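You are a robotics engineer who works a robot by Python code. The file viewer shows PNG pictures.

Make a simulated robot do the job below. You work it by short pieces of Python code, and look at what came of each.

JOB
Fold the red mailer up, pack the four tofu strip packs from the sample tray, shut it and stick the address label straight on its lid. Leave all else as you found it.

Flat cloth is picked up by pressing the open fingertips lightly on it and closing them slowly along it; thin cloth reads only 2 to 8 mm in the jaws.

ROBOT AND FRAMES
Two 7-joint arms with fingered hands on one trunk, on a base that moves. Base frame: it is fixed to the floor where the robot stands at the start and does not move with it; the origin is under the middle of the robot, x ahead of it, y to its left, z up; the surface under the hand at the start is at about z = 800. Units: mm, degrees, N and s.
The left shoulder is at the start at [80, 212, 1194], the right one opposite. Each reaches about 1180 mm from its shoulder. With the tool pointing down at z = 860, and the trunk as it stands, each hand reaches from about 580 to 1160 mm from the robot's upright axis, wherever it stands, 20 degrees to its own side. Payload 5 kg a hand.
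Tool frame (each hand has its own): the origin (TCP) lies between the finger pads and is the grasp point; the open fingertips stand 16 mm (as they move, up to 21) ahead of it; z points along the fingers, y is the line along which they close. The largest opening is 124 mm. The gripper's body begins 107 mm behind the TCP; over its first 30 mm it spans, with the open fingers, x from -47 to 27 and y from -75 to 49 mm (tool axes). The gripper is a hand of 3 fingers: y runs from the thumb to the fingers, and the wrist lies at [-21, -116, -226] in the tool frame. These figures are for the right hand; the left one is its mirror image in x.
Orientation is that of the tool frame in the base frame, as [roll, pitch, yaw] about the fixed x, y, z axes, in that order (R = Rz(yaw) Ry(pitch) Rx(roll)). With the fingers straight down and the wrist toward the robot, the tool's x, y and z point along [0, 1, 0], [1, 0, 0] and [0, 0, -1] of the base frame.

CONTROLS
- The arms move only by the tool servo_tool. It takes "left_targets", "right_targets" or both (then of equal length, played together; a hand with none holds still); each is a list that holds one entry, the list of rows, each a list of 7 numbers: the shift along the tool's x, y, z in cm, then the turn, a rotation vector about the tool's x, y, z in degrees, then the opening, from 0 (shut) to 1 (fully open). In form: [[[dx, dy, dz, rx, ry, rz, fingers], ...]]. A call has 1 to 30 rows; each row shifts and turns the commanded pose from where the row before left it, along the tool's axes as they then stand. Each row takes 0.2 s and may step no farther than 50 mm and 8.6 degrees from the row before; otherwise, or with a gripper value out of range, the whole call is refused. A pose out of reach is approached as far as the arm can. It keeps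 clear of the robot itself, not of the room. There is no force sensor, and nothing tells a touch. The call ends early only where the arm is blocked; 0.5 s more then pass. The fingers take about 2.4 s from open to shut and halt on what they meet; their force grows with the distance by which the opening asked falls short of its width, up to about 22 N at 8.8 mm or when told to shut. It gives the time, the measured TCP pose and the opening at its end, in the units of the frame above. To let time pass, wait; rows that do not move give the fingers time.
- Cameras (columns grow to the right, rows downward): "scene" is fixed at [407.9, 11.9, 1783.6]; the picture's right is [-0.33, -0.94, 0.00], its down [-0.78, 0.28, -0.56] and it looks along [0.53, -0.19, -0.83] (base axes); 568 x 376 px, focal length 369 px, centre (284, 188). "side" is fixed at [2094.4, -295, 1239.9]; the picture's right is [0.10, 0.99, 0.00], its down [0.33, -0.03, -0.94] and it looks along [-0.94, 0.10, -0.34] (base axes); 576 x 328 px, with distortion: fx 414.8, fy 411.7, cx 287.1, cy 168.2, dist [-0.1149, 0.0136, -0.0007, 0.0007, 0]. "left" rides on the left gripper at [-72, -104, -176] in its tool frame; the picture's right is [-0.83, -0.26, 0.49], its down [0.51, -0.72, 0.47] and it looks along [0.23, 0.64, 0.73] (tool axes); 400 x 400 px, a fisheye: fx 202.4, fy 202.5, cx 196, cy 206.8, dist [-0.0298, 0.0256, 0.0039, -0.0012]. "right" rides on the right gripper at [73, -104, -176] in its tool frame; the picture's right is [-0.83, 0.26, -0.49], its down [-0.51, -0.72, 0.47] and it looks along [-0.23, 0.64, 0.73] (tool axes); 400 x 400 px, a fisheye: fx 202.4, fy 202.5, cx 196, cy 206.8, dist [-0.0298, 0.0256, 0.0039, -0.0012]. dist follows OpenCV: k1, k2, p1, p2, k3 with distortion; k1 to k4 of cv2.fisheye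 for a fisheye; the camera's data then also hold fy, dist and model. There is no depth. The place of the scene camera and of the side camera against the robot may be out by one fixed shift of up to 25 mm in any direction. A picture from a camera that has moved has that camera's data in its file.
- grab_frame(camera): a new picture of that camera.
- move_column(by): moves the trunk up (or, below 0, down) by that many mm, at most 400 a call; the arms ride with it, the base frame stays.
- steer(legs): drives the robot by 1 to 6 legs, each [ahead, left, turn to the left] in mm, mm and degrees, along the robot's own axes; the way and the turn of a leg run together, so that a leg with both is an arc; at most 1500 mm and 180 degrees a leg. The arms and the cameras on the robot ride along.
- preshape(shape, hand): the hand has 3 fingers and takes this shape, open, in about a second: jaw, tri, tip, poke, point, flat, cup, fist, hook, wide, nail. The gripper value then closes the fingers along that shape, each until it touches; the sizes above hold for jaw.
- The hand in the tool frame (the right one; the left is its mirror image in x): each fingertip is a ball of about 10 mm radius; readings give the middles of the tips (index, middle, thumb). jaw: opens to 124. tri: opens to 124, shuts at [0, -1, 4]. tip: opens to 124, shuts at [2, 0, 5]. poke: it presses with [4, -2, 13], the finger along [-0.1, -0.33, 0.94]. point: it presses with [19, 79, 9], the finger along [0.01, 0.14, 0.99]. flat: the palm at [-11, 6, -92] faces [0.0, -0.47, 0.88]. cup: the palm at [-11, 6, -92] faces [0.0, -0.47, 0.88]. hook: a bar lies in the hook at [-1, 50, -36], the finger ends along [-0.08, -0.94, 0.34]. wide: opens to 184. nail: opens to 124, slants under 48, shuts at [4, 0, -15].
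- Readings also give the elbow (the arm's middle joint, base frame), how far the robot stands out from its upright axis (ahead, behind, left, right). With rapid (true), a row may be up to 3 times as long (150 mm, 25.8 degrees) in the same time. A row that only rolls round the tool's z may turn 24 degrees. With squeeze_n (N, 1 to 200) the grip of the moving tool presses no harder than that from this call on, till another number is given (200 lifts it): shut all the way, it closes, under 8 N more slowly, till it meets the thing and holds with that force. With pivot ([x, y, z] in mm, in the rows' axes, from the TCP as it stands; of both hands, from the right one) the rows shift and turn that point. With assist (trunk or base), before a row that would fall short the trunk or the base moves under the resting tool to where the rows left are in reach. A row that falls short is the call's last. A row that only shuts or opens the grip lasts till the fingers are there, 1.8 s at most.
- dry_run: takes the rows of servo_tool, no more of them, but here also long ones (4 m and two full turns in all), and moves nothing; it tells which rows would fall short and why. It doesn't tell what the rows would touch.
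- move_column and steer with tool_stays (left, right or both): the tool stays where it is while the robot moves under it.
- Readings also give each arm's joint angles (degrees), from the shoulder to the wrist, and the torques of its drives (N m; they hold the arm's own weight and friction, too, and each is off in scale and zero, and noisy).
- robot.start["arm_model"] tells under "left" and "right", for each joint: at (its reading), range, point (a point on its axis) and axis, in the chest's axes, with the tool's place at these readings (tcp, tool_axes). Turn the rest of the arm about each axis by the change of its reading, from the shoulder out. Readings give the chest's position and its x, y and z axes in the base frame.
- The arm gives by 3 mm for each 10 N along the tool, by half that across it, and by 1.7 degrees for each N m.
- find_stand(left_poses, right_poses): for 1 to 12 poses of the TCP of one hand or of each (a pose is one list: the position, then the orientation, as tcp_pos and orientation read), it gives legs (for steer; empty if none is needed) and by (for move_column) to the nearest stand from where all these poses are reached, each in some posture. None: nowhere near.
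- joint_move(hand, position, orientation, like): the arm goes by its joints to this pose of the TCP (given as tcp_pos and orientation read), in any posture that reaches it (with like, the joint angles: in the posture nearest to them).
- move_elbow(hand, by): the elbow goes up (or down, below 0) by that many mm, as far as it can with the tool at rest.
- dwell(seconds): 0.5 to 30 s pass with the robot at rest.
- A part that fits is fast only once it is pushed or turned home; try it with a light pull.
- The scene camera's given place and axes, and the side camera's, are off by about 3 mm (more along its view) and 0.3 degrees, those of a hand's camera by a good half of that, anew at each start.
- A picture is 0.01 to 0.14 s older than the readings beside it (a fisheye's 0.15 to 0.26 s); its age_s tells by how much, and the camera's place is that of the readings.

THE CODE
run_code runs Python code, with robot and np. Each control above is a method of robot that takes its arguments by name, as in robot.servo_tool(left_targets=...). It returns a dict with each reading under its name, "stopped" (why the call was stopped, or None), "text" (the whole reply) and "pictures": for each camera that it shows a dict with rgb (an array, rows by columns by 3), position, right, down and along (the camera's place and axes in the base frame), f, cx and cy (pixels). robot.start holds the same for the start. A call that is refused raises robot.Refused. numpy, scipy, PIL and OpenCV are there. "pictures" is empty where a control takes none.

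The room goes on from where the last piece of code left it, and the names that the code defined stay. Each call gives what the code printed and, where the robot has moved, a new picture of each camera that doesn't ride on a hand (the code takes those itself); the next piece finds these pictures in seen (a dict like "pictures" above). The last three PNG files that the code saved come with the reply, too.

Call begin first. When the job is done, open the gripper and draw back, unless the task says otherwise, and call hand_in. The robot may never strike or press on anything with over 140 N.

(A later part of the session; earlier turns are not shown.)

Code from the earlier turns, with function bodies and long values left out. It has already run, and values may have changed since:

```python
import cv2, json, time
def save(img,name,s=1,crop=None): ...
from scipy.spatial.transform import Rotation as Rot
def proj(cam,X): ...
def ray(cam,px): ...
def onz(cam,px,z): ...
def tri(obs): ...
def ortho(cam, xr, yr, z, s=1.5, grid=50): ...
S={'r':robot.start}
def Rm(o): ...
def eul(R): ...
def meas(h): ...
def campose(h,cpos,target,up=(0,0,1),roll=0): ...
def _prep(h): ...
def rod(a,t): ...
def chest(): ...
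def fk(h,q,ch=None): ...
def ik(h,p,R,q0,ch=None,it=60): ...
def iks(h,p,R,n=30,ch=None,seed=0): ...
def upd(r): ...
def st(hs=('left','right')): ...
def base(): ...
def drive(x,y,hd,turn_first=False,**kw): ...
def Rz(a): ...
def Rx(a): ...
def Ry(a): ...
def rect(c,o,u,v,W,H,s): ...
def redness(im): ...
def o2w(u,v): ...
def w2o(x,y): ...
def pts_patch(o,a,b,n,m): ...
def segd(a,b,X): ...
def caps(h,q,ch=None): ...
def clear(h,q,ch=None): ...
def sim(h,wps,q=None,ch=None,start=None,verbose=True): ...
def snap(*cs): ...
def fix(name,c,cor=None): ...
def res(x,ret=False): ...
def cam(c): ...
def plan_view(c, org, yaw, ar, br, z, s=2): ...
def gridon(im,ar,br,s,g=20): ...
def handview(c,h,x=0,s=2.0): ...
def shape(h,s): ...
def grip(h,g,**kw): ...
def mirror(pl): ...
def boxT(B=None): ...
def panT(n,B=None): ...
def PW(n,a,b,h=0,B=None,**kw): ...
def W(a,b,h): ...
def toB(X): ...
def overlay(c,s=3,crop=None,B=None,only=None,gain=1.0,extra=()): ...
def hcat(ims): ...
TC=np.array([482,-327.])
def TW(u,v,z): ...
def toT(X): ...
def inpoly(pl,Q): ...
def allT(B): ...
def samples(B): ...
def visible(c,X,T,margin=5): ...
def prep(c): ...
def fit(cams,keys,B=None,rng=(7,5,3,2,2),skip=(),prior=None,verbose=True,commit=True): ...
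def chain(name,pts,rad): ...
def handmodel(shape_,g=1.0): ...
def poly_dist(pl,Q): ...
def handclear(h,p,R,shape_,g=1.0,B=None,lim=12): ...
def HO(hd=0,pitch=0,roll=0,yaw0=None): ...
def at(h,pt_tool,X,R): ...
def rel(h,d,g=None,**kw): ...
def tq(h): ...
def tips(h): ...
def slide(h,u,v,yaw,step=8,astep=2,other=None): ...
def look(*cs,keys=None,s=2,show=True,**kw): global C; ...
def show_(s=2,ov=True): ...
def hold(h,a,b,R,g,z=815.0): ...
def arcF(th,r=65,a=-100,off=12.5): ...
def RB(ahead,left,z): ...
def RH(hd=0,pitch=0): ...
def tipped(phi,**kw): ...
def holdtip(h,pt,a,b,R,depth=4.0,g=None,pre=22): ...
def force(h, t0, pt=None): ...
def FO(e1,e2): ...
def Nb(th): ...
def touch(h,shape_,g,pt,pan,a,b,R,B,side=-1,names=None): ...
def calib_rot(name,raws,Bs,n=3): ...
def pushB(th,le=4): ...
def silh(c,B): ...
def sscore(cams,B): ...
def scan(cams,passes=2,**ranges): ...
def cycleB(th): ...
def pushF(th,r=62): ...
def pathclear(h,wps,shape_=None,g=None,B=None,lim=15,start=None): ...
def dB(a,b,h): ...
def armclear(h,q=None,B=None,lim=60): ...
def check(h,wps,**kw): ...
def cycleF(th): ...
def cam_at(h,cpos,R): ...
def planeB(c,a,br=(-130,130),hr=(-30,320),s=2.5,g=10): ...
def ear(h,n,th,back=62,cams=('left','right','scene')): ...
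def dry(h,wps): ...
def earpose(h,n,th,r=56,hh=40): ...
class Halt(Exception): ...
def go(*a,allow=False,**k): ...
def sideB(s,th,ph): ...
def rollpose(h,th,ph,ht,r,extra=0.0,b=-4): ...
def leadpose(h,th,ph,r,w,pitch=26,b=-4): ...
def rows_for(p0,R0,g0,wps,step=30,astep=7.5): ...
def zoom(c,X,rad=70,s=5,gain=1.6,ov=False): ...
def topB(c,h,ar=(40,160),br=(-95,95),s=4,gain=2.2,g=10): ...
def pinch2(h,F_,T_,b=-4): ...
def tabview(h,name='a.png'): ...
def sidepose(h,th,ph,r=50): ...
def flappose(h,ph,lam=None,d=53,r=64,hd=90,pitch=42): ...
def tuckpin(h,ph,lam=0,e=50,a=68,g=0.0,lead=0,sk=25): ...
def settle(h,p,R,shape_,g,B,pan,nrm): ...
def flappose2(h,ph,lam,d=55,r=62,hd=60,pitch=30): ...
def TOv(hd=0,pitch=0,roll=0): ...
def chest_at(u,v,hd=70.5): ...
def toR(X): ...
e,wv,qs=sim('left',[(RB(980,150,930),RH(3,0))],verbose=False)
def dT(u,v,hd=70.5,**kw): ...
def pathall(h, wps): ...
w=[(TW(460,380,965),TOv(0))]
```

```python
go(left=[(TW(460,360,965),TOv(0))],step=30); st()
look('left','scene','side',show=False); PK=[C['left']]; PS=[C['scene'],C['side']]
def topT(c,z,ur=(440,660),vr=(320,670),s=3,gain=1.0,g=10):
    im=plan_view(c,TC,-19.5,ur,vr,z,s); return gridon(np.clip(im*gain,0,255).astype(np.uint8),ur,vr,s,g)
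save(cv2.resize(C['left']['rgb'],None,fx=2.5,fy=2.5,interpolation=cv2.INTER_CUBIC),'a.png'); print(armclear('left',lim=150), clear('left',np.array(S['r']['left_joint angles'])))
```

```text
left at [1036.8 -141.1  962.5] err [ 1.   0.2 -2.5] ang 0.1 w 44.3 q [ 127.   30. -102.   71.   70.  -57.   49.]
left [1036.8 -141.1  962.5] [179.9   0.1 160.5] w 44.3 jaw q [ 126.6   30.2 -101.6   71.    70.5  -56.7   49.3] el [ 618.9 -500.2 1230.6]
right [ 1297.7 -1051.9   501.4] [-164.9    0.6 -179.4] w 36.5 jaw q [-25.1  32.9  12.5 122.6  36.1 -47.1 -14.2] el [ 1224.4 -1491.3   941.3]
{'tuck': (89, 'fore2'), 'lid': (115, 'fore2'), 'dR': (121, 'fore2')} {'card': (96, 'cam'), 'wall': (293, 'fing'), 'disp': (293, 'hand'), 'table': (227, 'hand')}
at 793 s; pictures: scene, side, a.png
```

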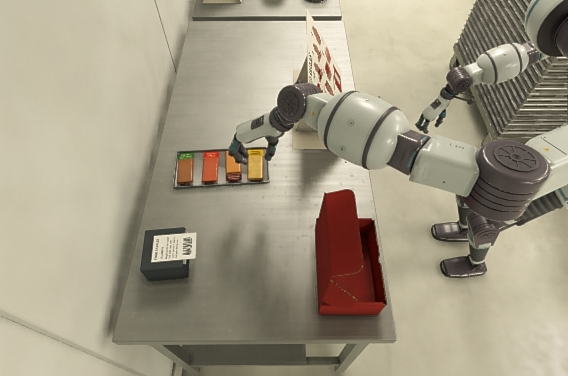

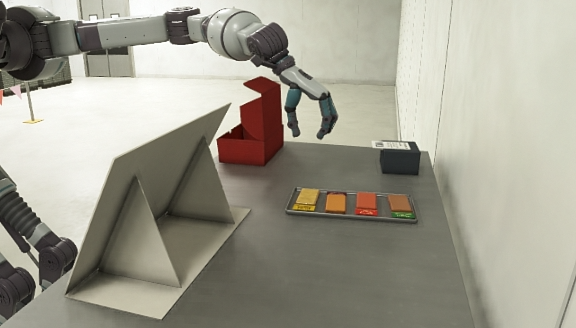

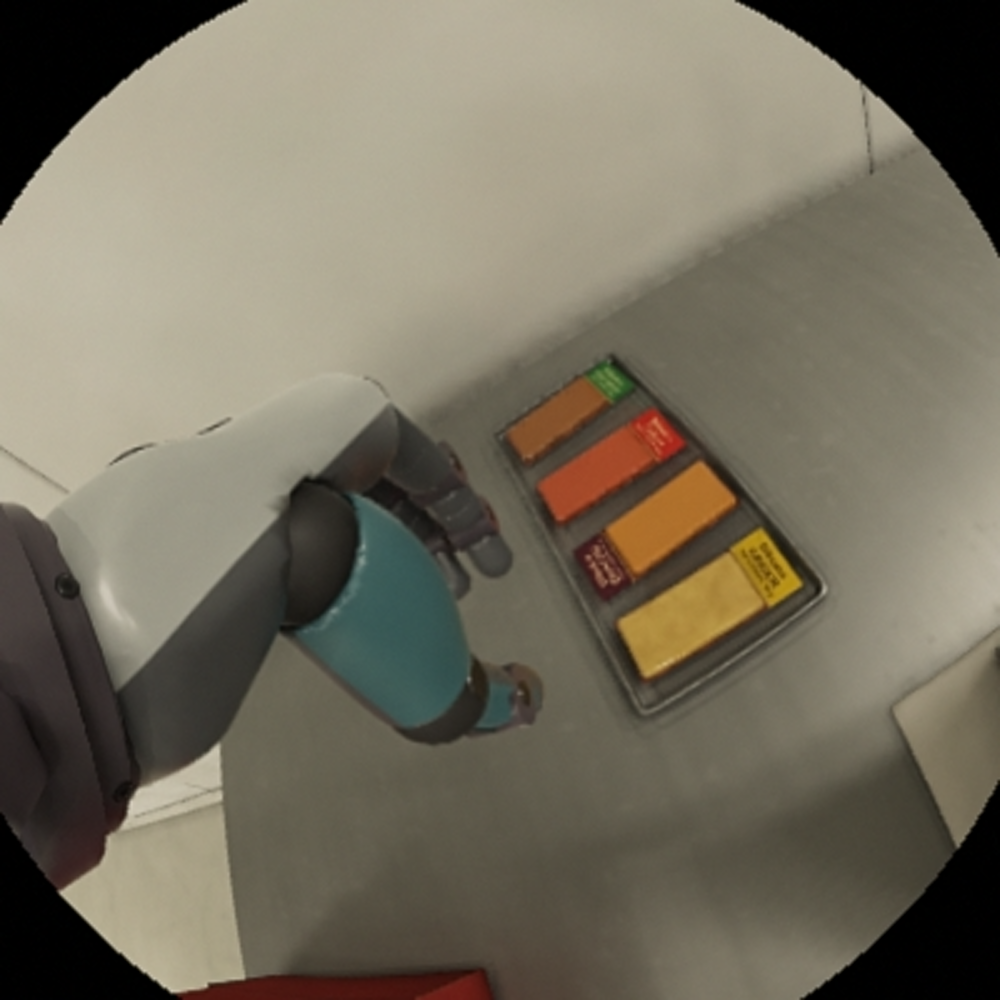

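```python
dT(610,-540); dT(690,-540); st()
p=toT(meas('left')[0]); print(p)
w=[(TW(510,440,880),TOv(0))]; pathall('left',w)
look('left','side',show=False); PK.append(C['left'])
save(cv2.resize(C['left']['rgb'],None,fx=2.5,fy=2.5,interpolation=cv2.INTER_CUBIC),'a.png')
```

```text
base [ 608. -541.] 70.4 []
base [ 690. -542.] 70.5 []
left [1141.9  -90.3  963.4] [179.9   0.  160.5] w 44.3 jaw q [ 126.6   30.2 -101.6   71.    70.5  -56.7   49.3] el [ 723.2 -445.2 1232.2]
right [1402.6 -999.4  500.9] [-164.9    0.5 -179.4] w 36.5 jaw q [-25.1  32.9  12.5 122.6  36.1 -47.1 -14.2] el [ 1331.1 -1440.8   938.3]
[543.  443.5 963.4]
left arm-box [('tuck', (45, 'fore2')), ('lid', (67, 'fore2'))] room {'card': (102, 'cam'), 'wall': (213, 'fing'), 'disp': (237, 'hand'), 'table': (145, 'hand')} hand-box {} | every row is in reach
at 797 s; pictures: scene, side, a.png
```

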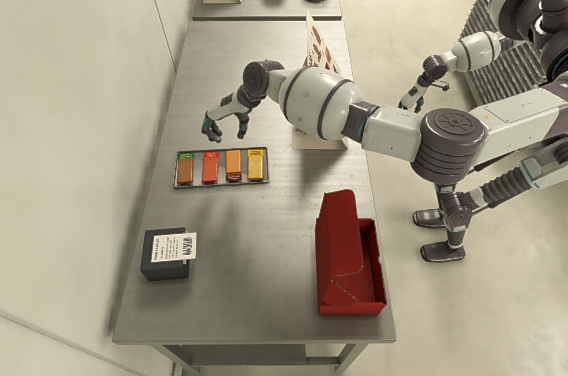

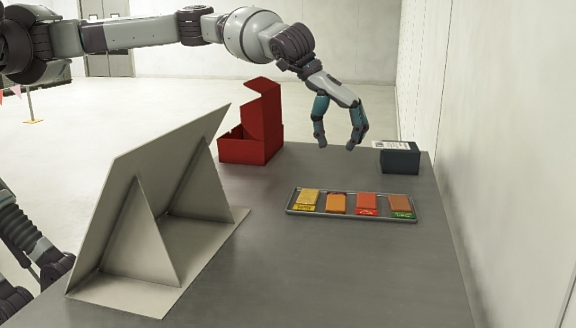

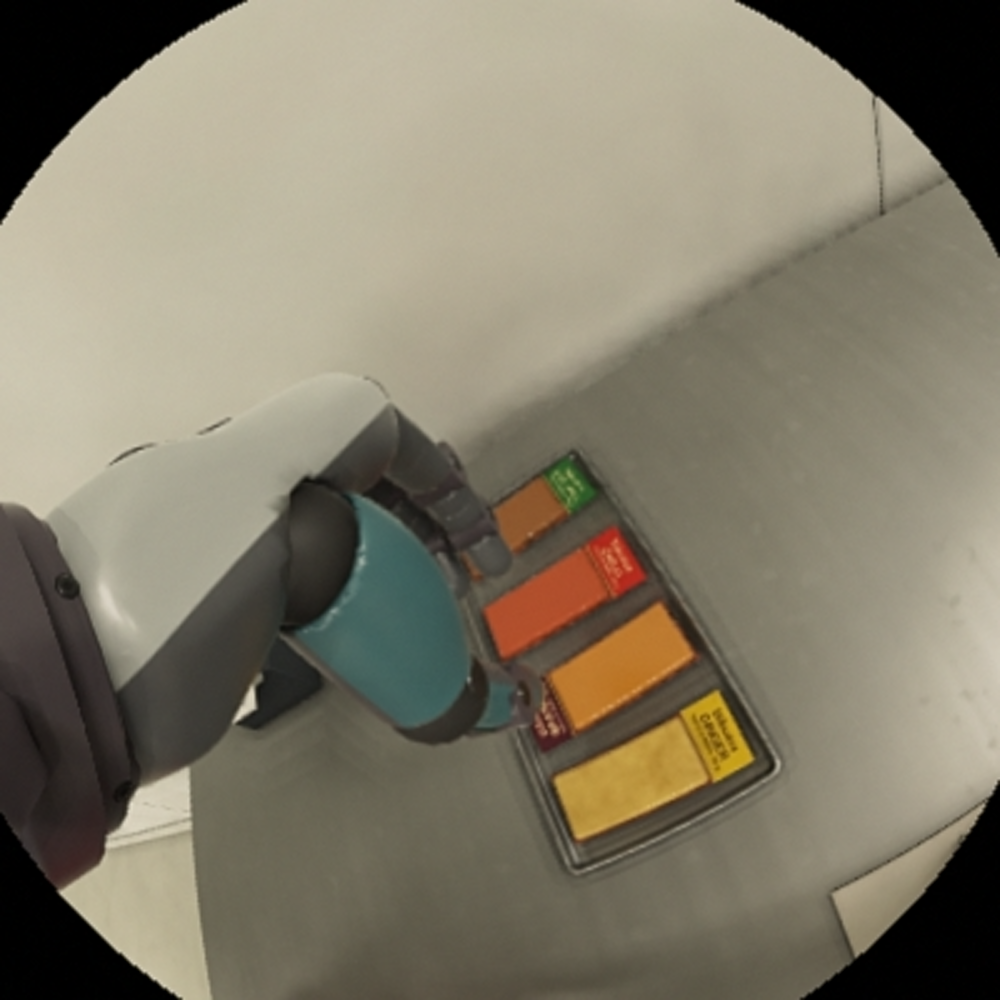

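```python
r=upd(robot.move_elbow(hand='left',by=70)); st()
w=[(TW(490,430,875),TOv(0))]; pathall('left',w); go(left=w,step=20)
look('left','side','scene',show=False); PK.append(C['left'])
save(cv2.resize(C['left']['rgb'],None,fx=2.5,fy=2.5,interpolation=cv2.INTER_CUBIC),'a.png')
save(hcat([topT(c,818,s=2.6) for c in PK]),'b.png')
u_,v_=proj(PS[1],TW(550,500,810)); save(cv2.resize(PS[1]['rgb'][int(v_)-28:int(v_)+28,int(u_)-75:int(u_)+75],None,fx=9,fy=9,interpolation=cv2.INTER_CUBIC),'c.png')
```

```text
left [1141.3  -90.   962.9] [179.9   0.1 160.5] w 44.4 jaw q [ 136.6   27.2 -119.4   71.2   81.6  -47.5   52.2] el [ 742.  -456.4 1290.5]
right [1402.3 -999.3  501.3] [-164.9    0.6 -179.4] w 36.5 jaw q [-25.2  33.   12.8 123.   36.2 -47.2 -14. ] el [ 1327.2 -1439.6   938.2]
left arm-box [('tuck', (76, 'fore2')), ('lid', (86, 'fore2'))] room {'card': (100, 'cam'), 'wall': (215, 'fing'), 'disp': (225, 'hand'), 'table': (140, 'hand')} hand-box {} | every row is in reach
left at [1086.5  -85.3  877.1] err [-1.   0.   2.1] ang 0.1 w 44.4 q [ 130.   32. -121.   73.   75.  -41.   55.]
at 801 s; pictures: scene, side, a.png, b.png, c.png
```

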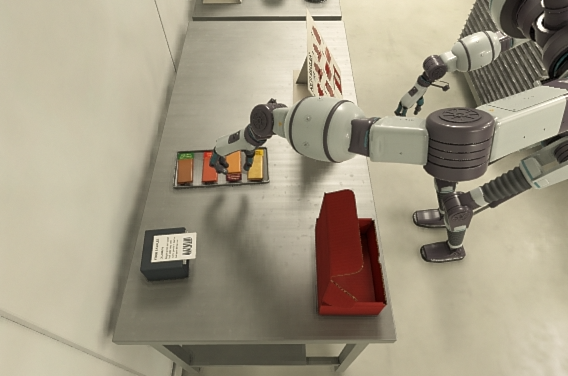

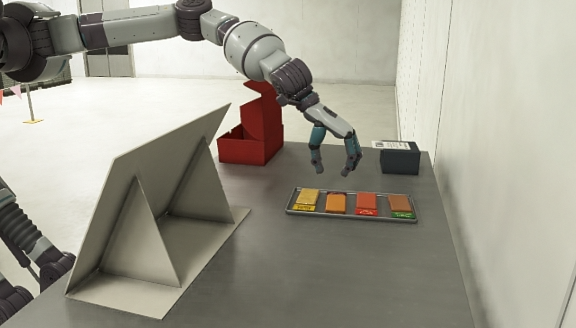

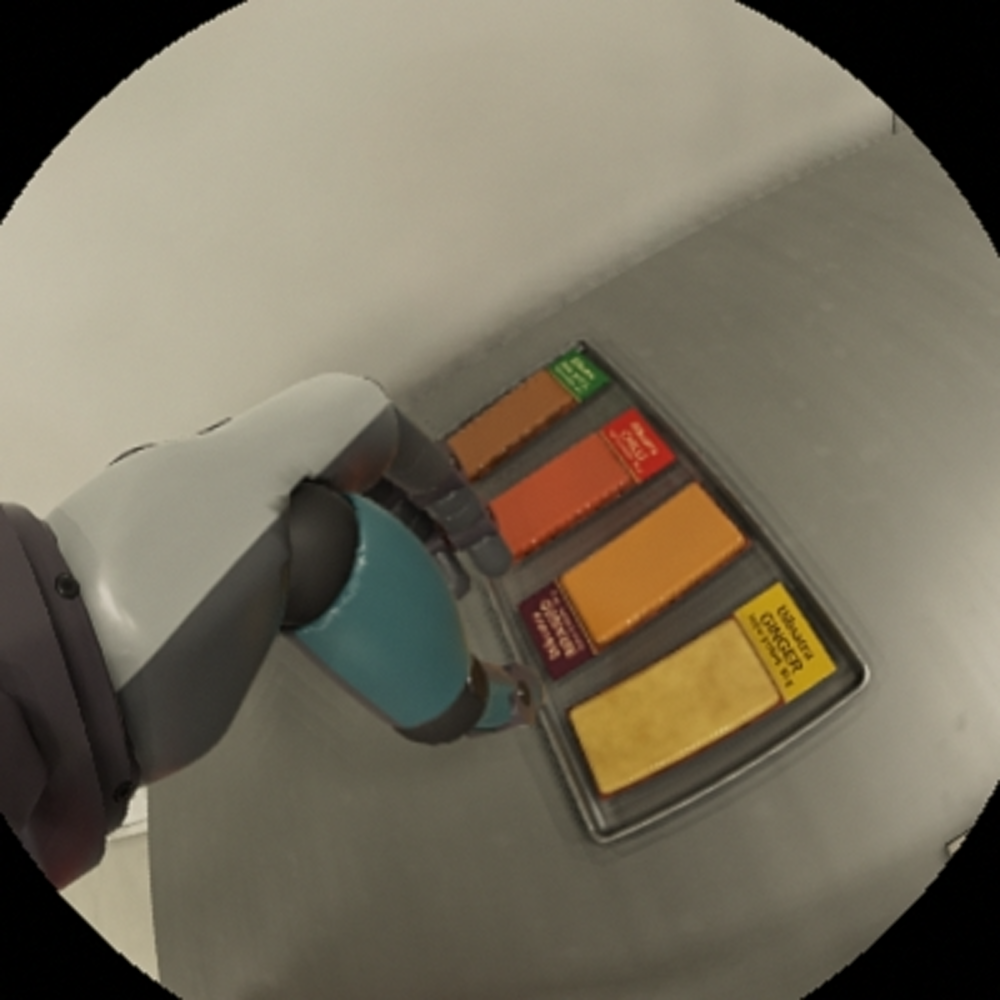

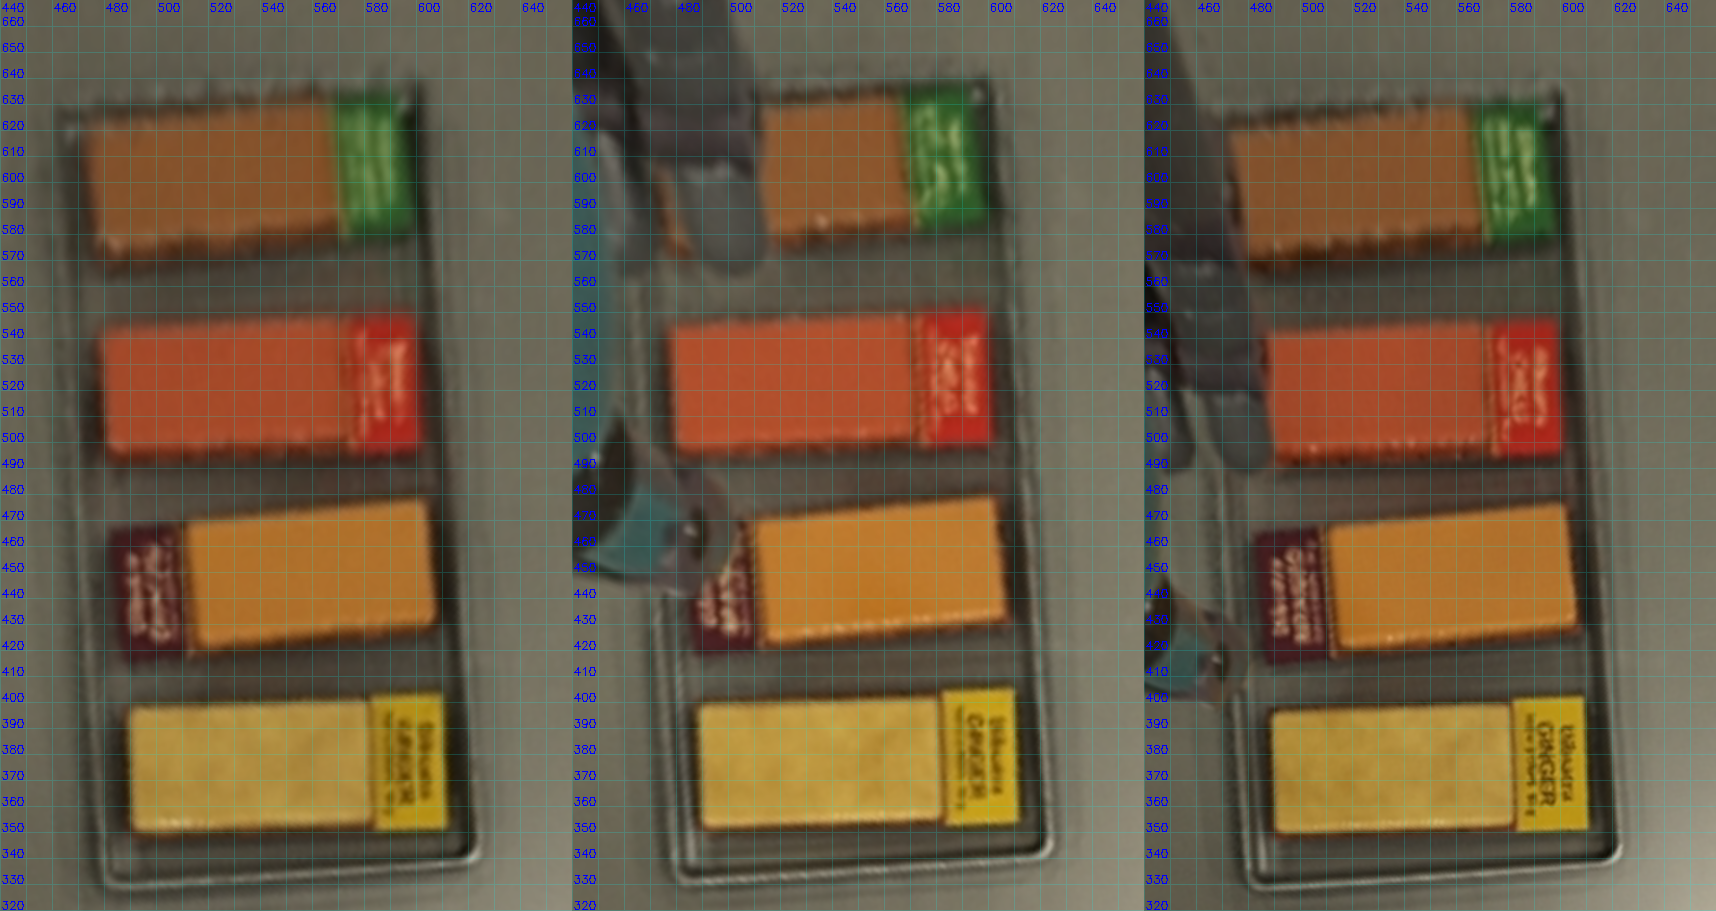

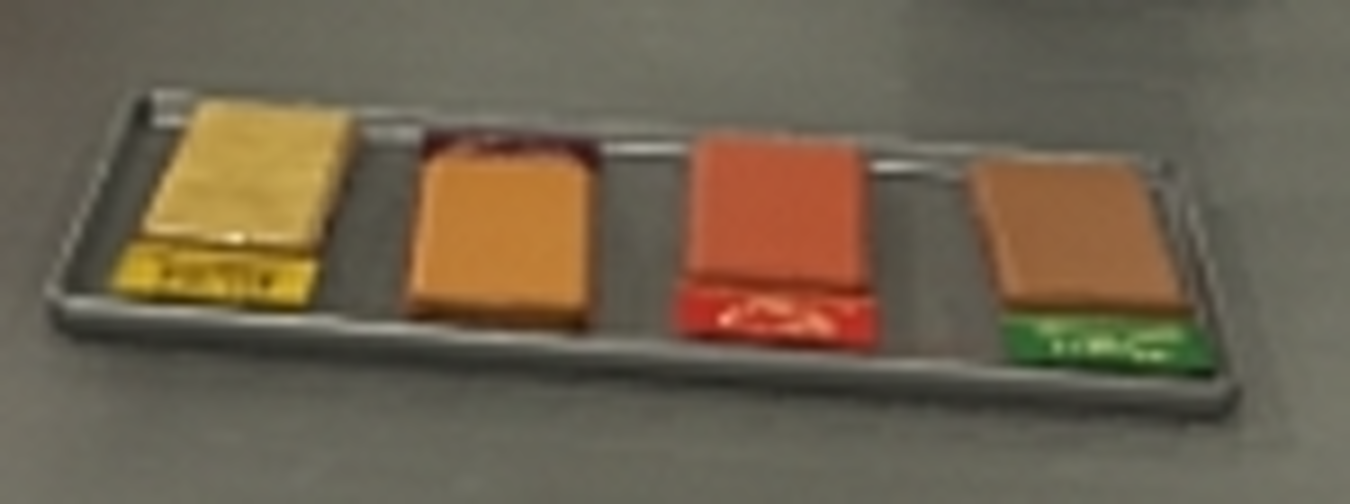

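```python
PACK={'yellow':[531.5,375,1.8,1],'orange':[555,448,4.8,-1],'red':[523,521,2.0,1],'brown':[519,602,5.5,1]}
def packview(c,n,z=817,s=6,h='left',tipz=None,rad=(75,62)):
    u,v,a,sg=PACK[n]; ur=(round(u)-rad[0],round(u)+rad[0]+10); vr=(round(v)-rad[1],round(v)+rad[1])
    im=topT(c,z,ur,vr,s,1.15); px=lambda P:(int((P[0]-ur[0])*s),int((vr[1]-P[1])*s))
    Rr=Rz(a)[:2,:2]; P=[np.array([u,v])+Rr@np.array(k) for k in [(-46.5,-23.5),(46.5,-23.5),(46.5,23.5),(-46.5,23.5)]]
    for i in range(4): cv2.line(im,px(P[i]),px(P[(i+1)%4]),(0,255,255),1)
    for t in tips(h): cv2.circle(im,px(toT(t)),int(10*s),(255,255,255),1)
    return im
def hover(n,z,g,du=0,dv=0):
    u,v,a,sg=PACK[n]; return (TW(u+du+2*sg,v+dv,z),TOv(a),g)
go(left=(TW(500,440,900),TOv(2)),step=20); dT(690,-455)
w=[hover('red',900,56/124),hover('red',842,56/124)]; pathall('left',w+[hover('red',817,0.45)]); go(left=w,step=15)
look('left','side','scene',show=False); save(packview(C['left'],'red'),'a.png'); save(zoom(C['side'],meas('left')[0],45,9,1.3),'b.png')
print([np.round(toT(t),1) for t in tips('left')], S['r']['left_gripper_width'])
```

```text
left at [1101.3  -77.8  900.9] err [1.  1.5 0.9] ang 0.2 w 44.4 q [ 131.   30. -120.   71.   76.  -44.   55.]
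base [ 690. -456.] 70.6 []
left arm-box [('tuck', (74, 'fore')), ('lid', (75, 'fore2'))] room {'card': (135, 'fore2'), 'wall': (134, 'fing'), 'disp': (200, 'hand'), 'table': (82, 'hand')} hand-box {'TABLE': (0.7, 'midT', 2)} | every row is in reach
left at [1151.2  -10.   840.1] err [ 0.3  1.3 -1.9] ang 0.3 w 54.6 q [ 127.   28. -120.   70.   71.  -42.   61.]
[array([532.1, 560.5, 834.4]), array([507.3, 559. , 834.7]), array([526.3, 482.7, 835.7])] 54.6
at 806 s; pictures: scene, side, a.png, b.png
```

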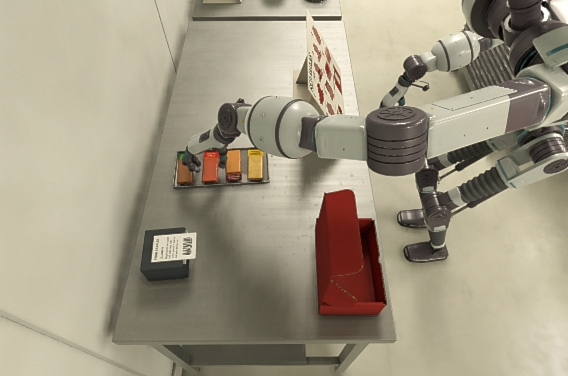

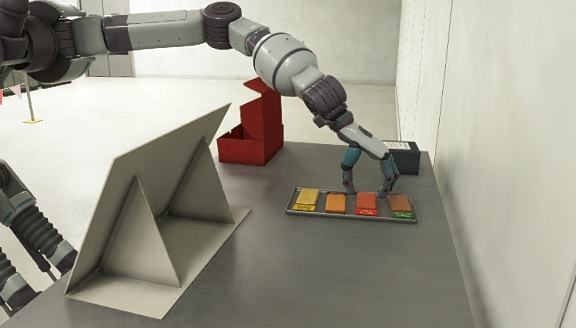

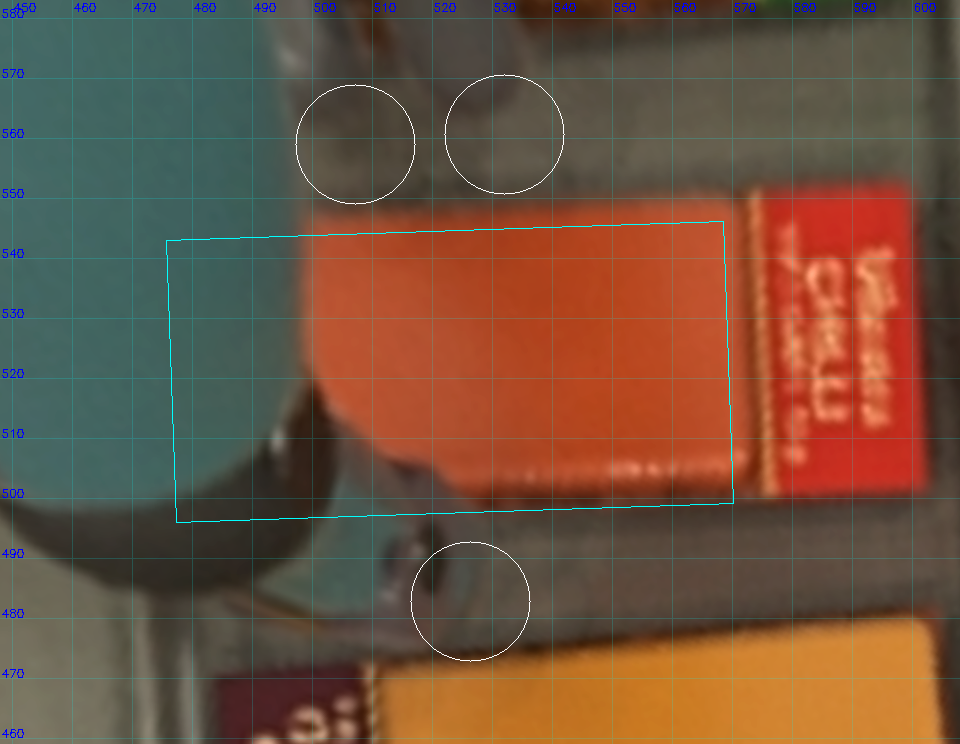

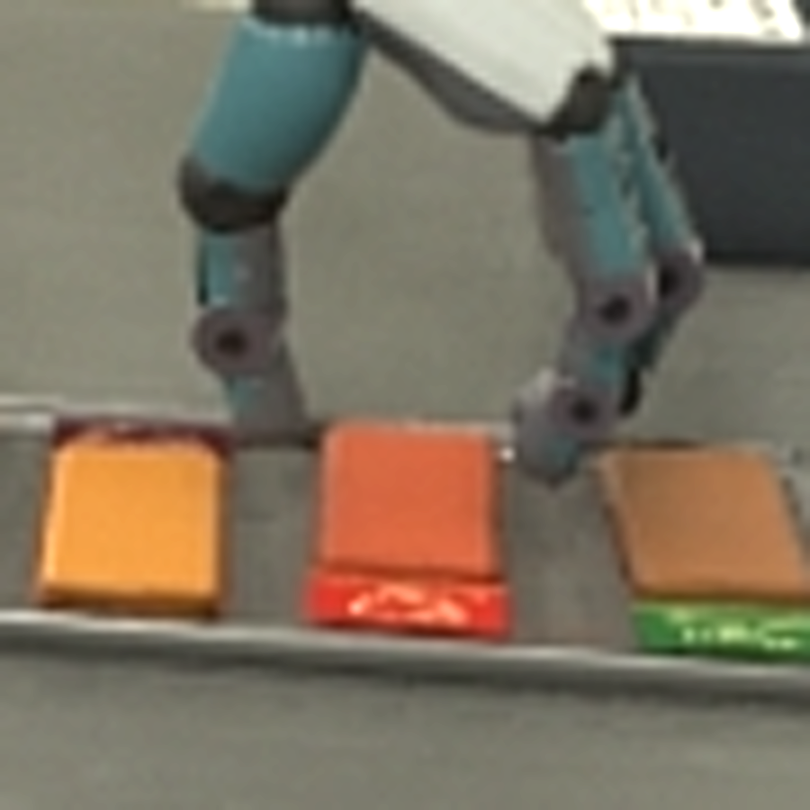

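```python
PACK['red'][:2]=[526,525.3]
go(left=[hover('red',838,54/124)],step=8); t0=tq('left')
go(left=[hover('red',819,54/124)],step=5); print('force',force('left',t0),[np.round(toT(t),1) for t in tips('left')])
look('left','side',show=False); save(packview(C['left'],'red'),'a.png')
print(grip('left',0,squeeze_n=9)); upd(robot.dwell(seconds=0.5)); print(S['r']['left_gripper_width'],[np.round(toT(t),1) for t in tips('left')])
look('left','side',show=False); save(hcat([zoom(C['side'],meas('left')[0],45,8,1.3),zoom(C['left'],meas('left')[0],90,4,1.2)]),'b.png')
```

```text
left at [1154.7   -7.9  839.2] err [-0.4  0.3  1.2] ang 0.2 w 54.2 q [ 127.   27. -121.   70.   71.  -42.   62.]
left at [1155.6   -7.9  819.4] err [0.5 0.3 0.4] ang 0.3 w 54.6 q [ 126.   27. -121.   69.   70.  -41.   62.]
force [ 0.2 -0.4 -3.2] [array([534.6, 563.3, 813.9]), array([511., 561., 814.]), array([529.5, 487.6, 815.5])]
47.6
46.3 [array([535.6, 557.6, 814.6]), array([511.6, 557.1, 815.3]), array([529.2, 492.2, 816.3])]
at 811 s; pictures: scene, side, a.png, b.png
```

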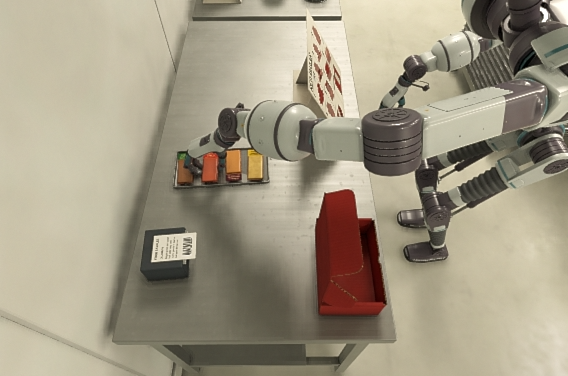

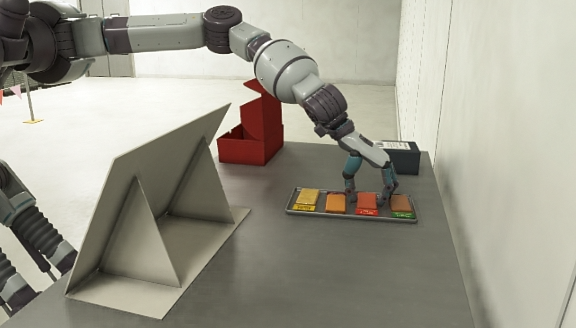

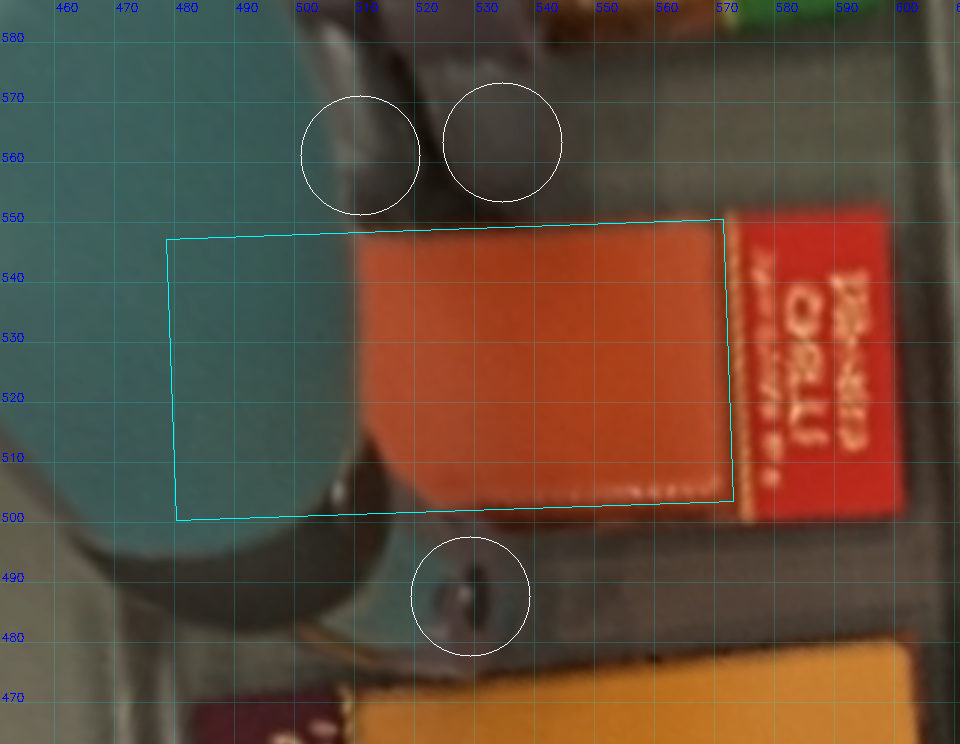

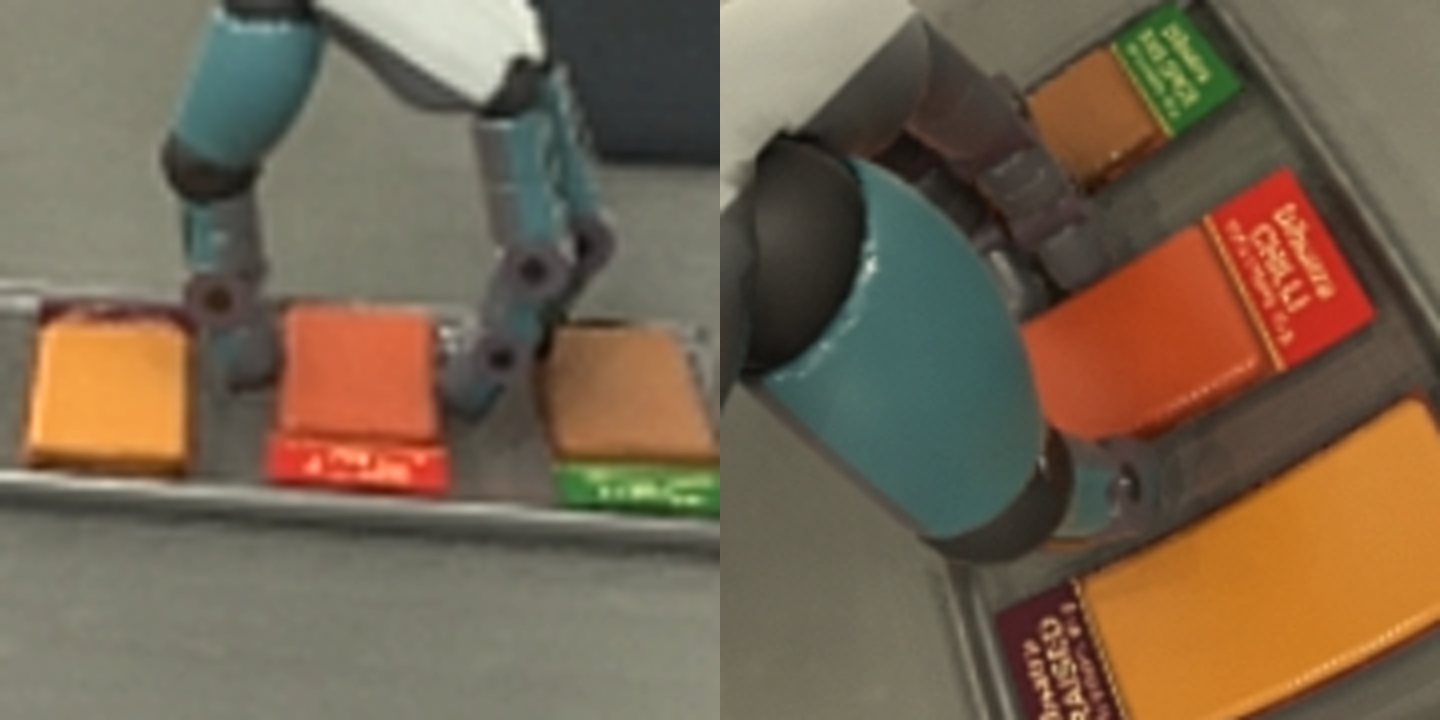

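```python
rel('left',(0,0,25),step=5); upd(robot.dwell(seconds=1.0)); print(S['r']['left_gripper_width'])
look('left','side',show=False); save(hcat([zoom(C['side'],meas('left')[0],45,8,1.3),zoom(C['left'],meas('left')[0],90,4,1.2)]),'b.png'); print(S['r']['left_gripper_width'],toT(meas('left')[0]))
```

```text
46.0
46.0 [528.5 526.1 842.9]
at 814 s; pictures: scene, side, b.png
```

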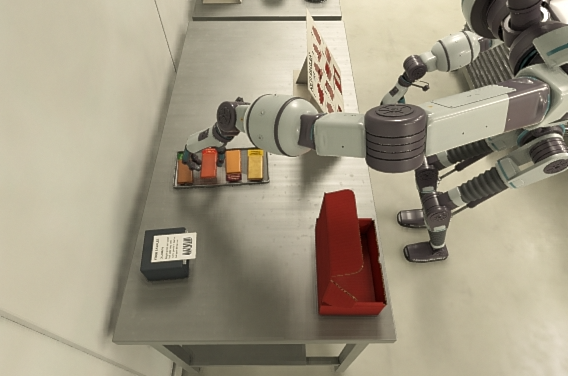

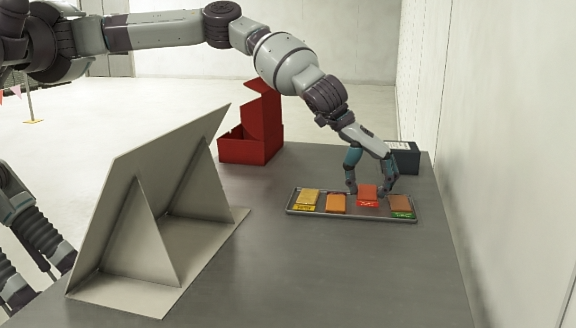

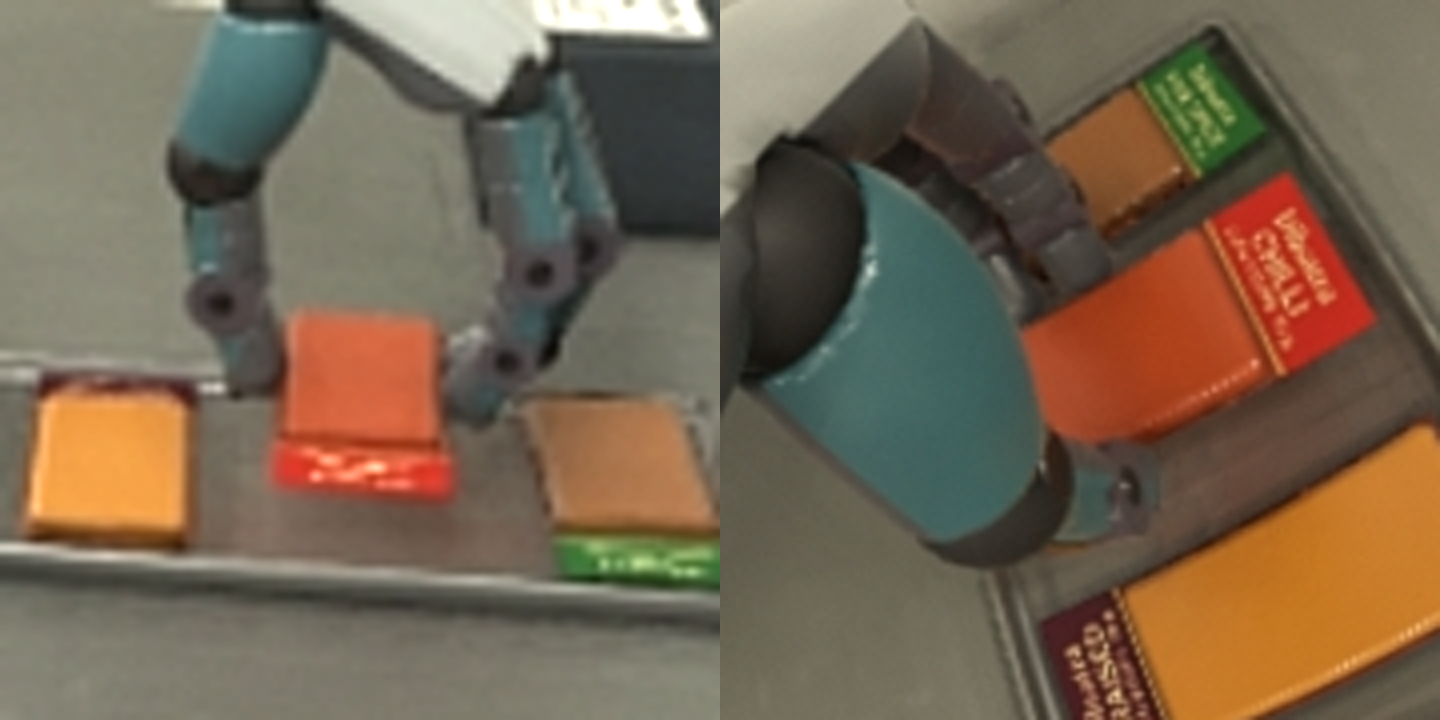

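```python
def carry():
    p=toT(meas('left')[0]); go(left=(TW(p[0],p[1],935),TOv(0)),step=12,quiet=True); print('w',S['r']['left_gripper_width'])
    b=toT([*base()[:2],0]); 
    if abs(p[0]-(b[0]-165))>8: go(left=(TW(b[0]-165,p[1],935),TOv(0)),step=12,quiet=True)
    dT(630,-620); print('w',S['r']['left_gripper_width'])
    w=[(TW(465,0,935),TOv(0))]; pathall('left',w); go(left=w,step=20); dT(335,-690); print('w',S['r']['left_gripper_width'])
pathall('left',[(TW(525,526,935),TOv(0))])
carry()
look('left','scene','side',keys=['x','y','yaw','lid'])
```

```text
left arm-box [('tuck', (105, 'fore')), ('lid', (108, 'fore2'))] room {'card': (148, 'fore2'), 'wall': (128, 'fing'), 'disp': (218, 'hand'), 'table': (138, 'hand')} hand-box {'TABLE': (39.8, 'indexT', 0)} | every row is in reach
w 44.7
base [ 634. -622.] 70.5 []
w 44.7
left arm-box [('tuck', (97, 'fore2')), ('lid', (119, 'fore2'))] room {'card': (65, 'cam'), 'wall': (323, 'fing'), 'disp': (303, 'hand'), 'table': (198, 'hand')} hand-box {} | every row is in reach
left at [ 917. -481.  936.] err [-3.3  1.3  1. ] ang 0.2 w 34.5 q [ 145.   55. -123.  134.   52.  -66.   90.]
base [ 333. -687.] 70.6 []
w 0.0
fit x=693.3(0.2) y=-279.7(0.2) yaw=-19.5(0.1) lid=4.6(0.1) n 1640 med 0.50 | T [183.4 115.1 803.5]
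at 826 s; pictures: scene, side, a.png, b.png
```

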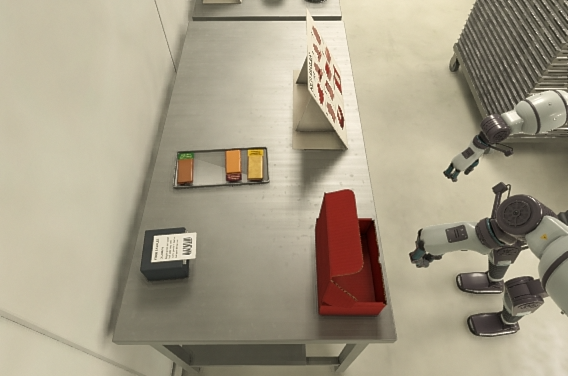

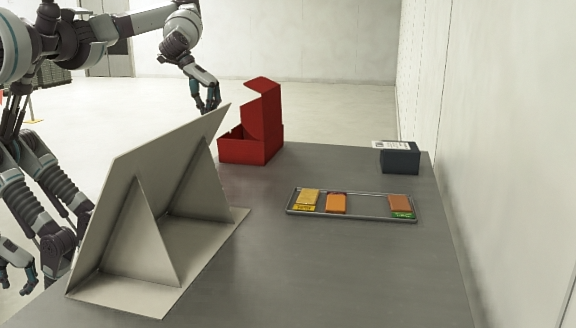

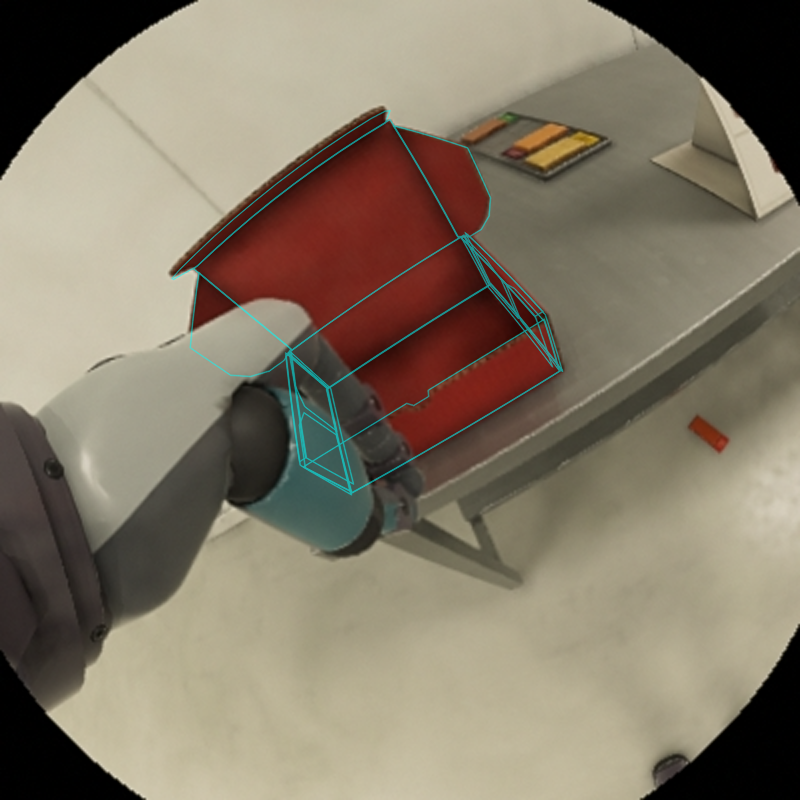

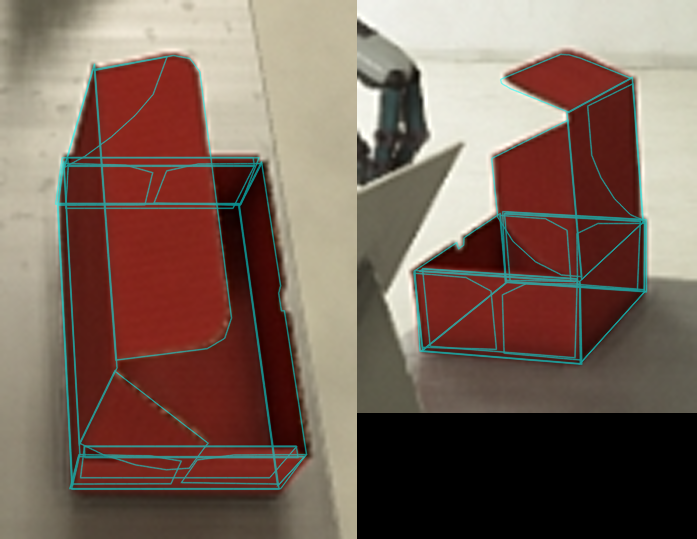

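```python
c=C['left']; X=onz(c,(354,217),14); print('floor pack',np.round(toT(X)))
for px,z in [((259,293),0),((238,259),230),((335,381),30)]: print(px,np.round(toT(onz(c,px,z))))
save(cv2.resize(c['rgb'][120:400,150:400],None,fx=4,fy=4,interpolation=cv2.INTER_CUBIC),'a.png')
print(S['r']['trunk travel left (down, up)'],S['r']['stands out'],S['r']['chest position'])
for h in ('left','right'):
    for hd in (0,45,-45):
        r=robot.find_stand(**{h+'_poses':[[*map(float,[X[0],X[1],15]),*map(float,eul(TOv(hd)))]]}); print(h,hd,r['text'][:200].replace('\n',' '))
```

```text
floor pack [727. 116.  14.]
(259, 293) [48. 32.  0.]
(238, 259) [ 59. 184. 230.]
(335, 381) [ 234. -583.   30.]
[-388.0, 176.0] [679.0, 317.0, 673.0, 562.0] [586.6, -1026.2, 1204.2]
left 0 legs: [[300.0, -300.0, 0.0]] by: -300.0
left 45 legs: [[375.0, -375.0, 0.0]] by: -300.0
left -45 legs: [[300.0, -300.0, 0.0]] by: -300.0
right 0 legs: [[225.0, -75.0, 0.0]] by: -300.0
right 45 legs: [[300.0, -75.0, 0.0]] by: -300.0
right -45 legs: [[225.0, 0.0, 0.0]] by: -300.0
at 826 s; pictures: scene, side, a.png
```

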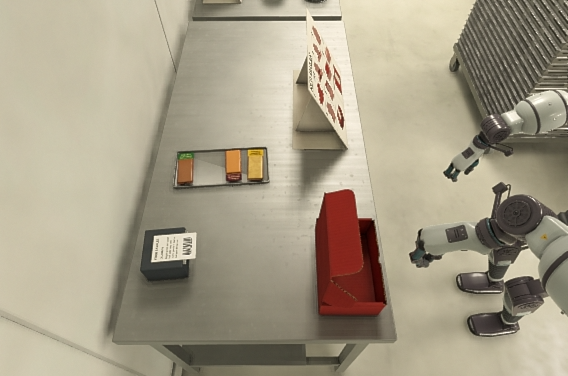

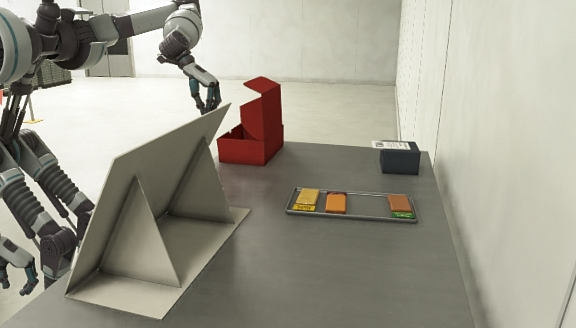

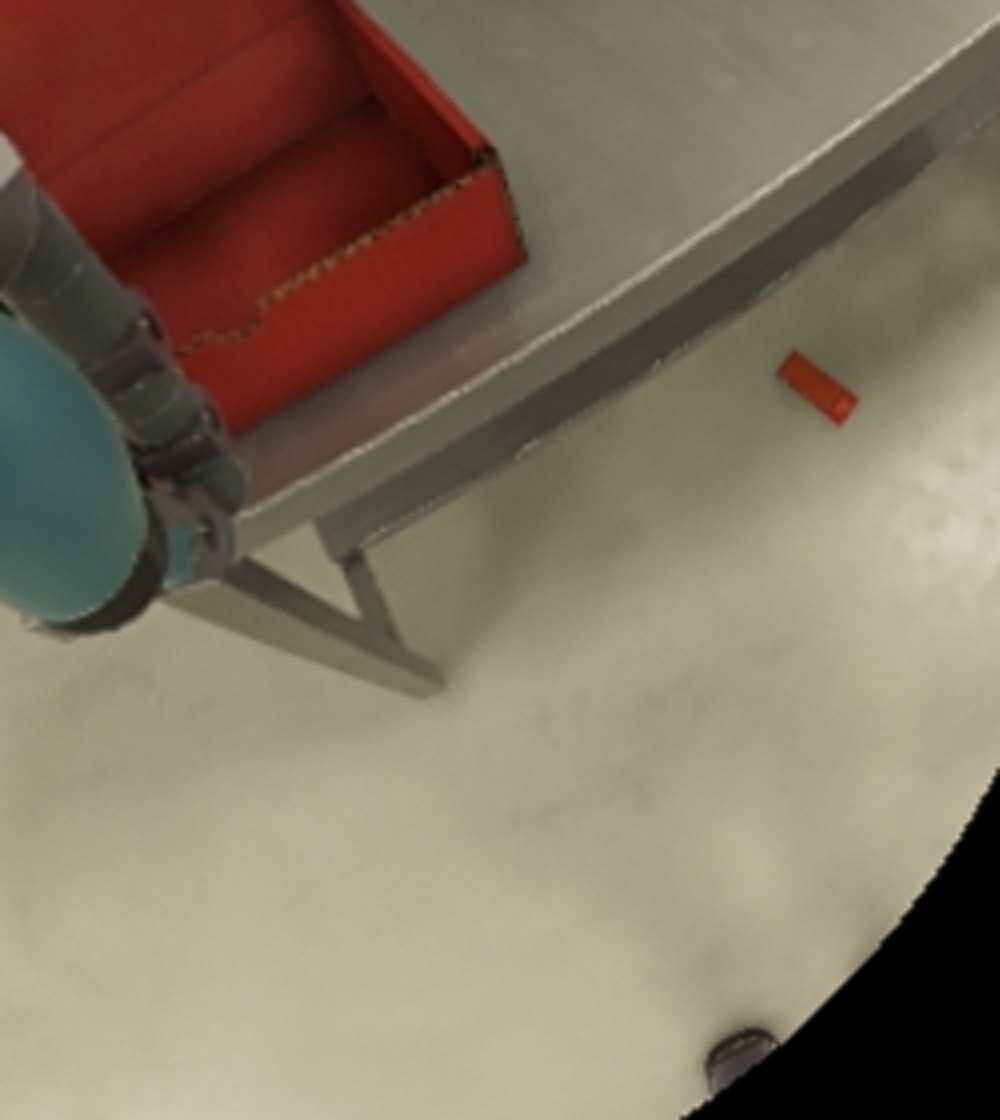

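```python
CF=[C['left']]
grip('left',0.35,squeeze_n=200)
w=[(RB(330,-370,480),RH(15,15))]; print(dry('right',w)); go(right=w,step=25)
look('right',show=False); CF.append(C['right'])
save(cv2.resize(C['right']['rgb'],None,fx=2.5,fy=2.5,interpolation=cv2.INTER_CUBIC),'a.png'); print(np.round(toT(C['right']['position'])))
```

```text
every row is in reach
right at [1026.2 -897.1  481. ] err [ 1.2 -0.2  1. ] ang 0.1 w 36.4 q [-19.  35.   4. 112.  50.  -9. -24.]
[ 673. -514.  626.]
at 829 s; pictures: scene, side, a.png
```

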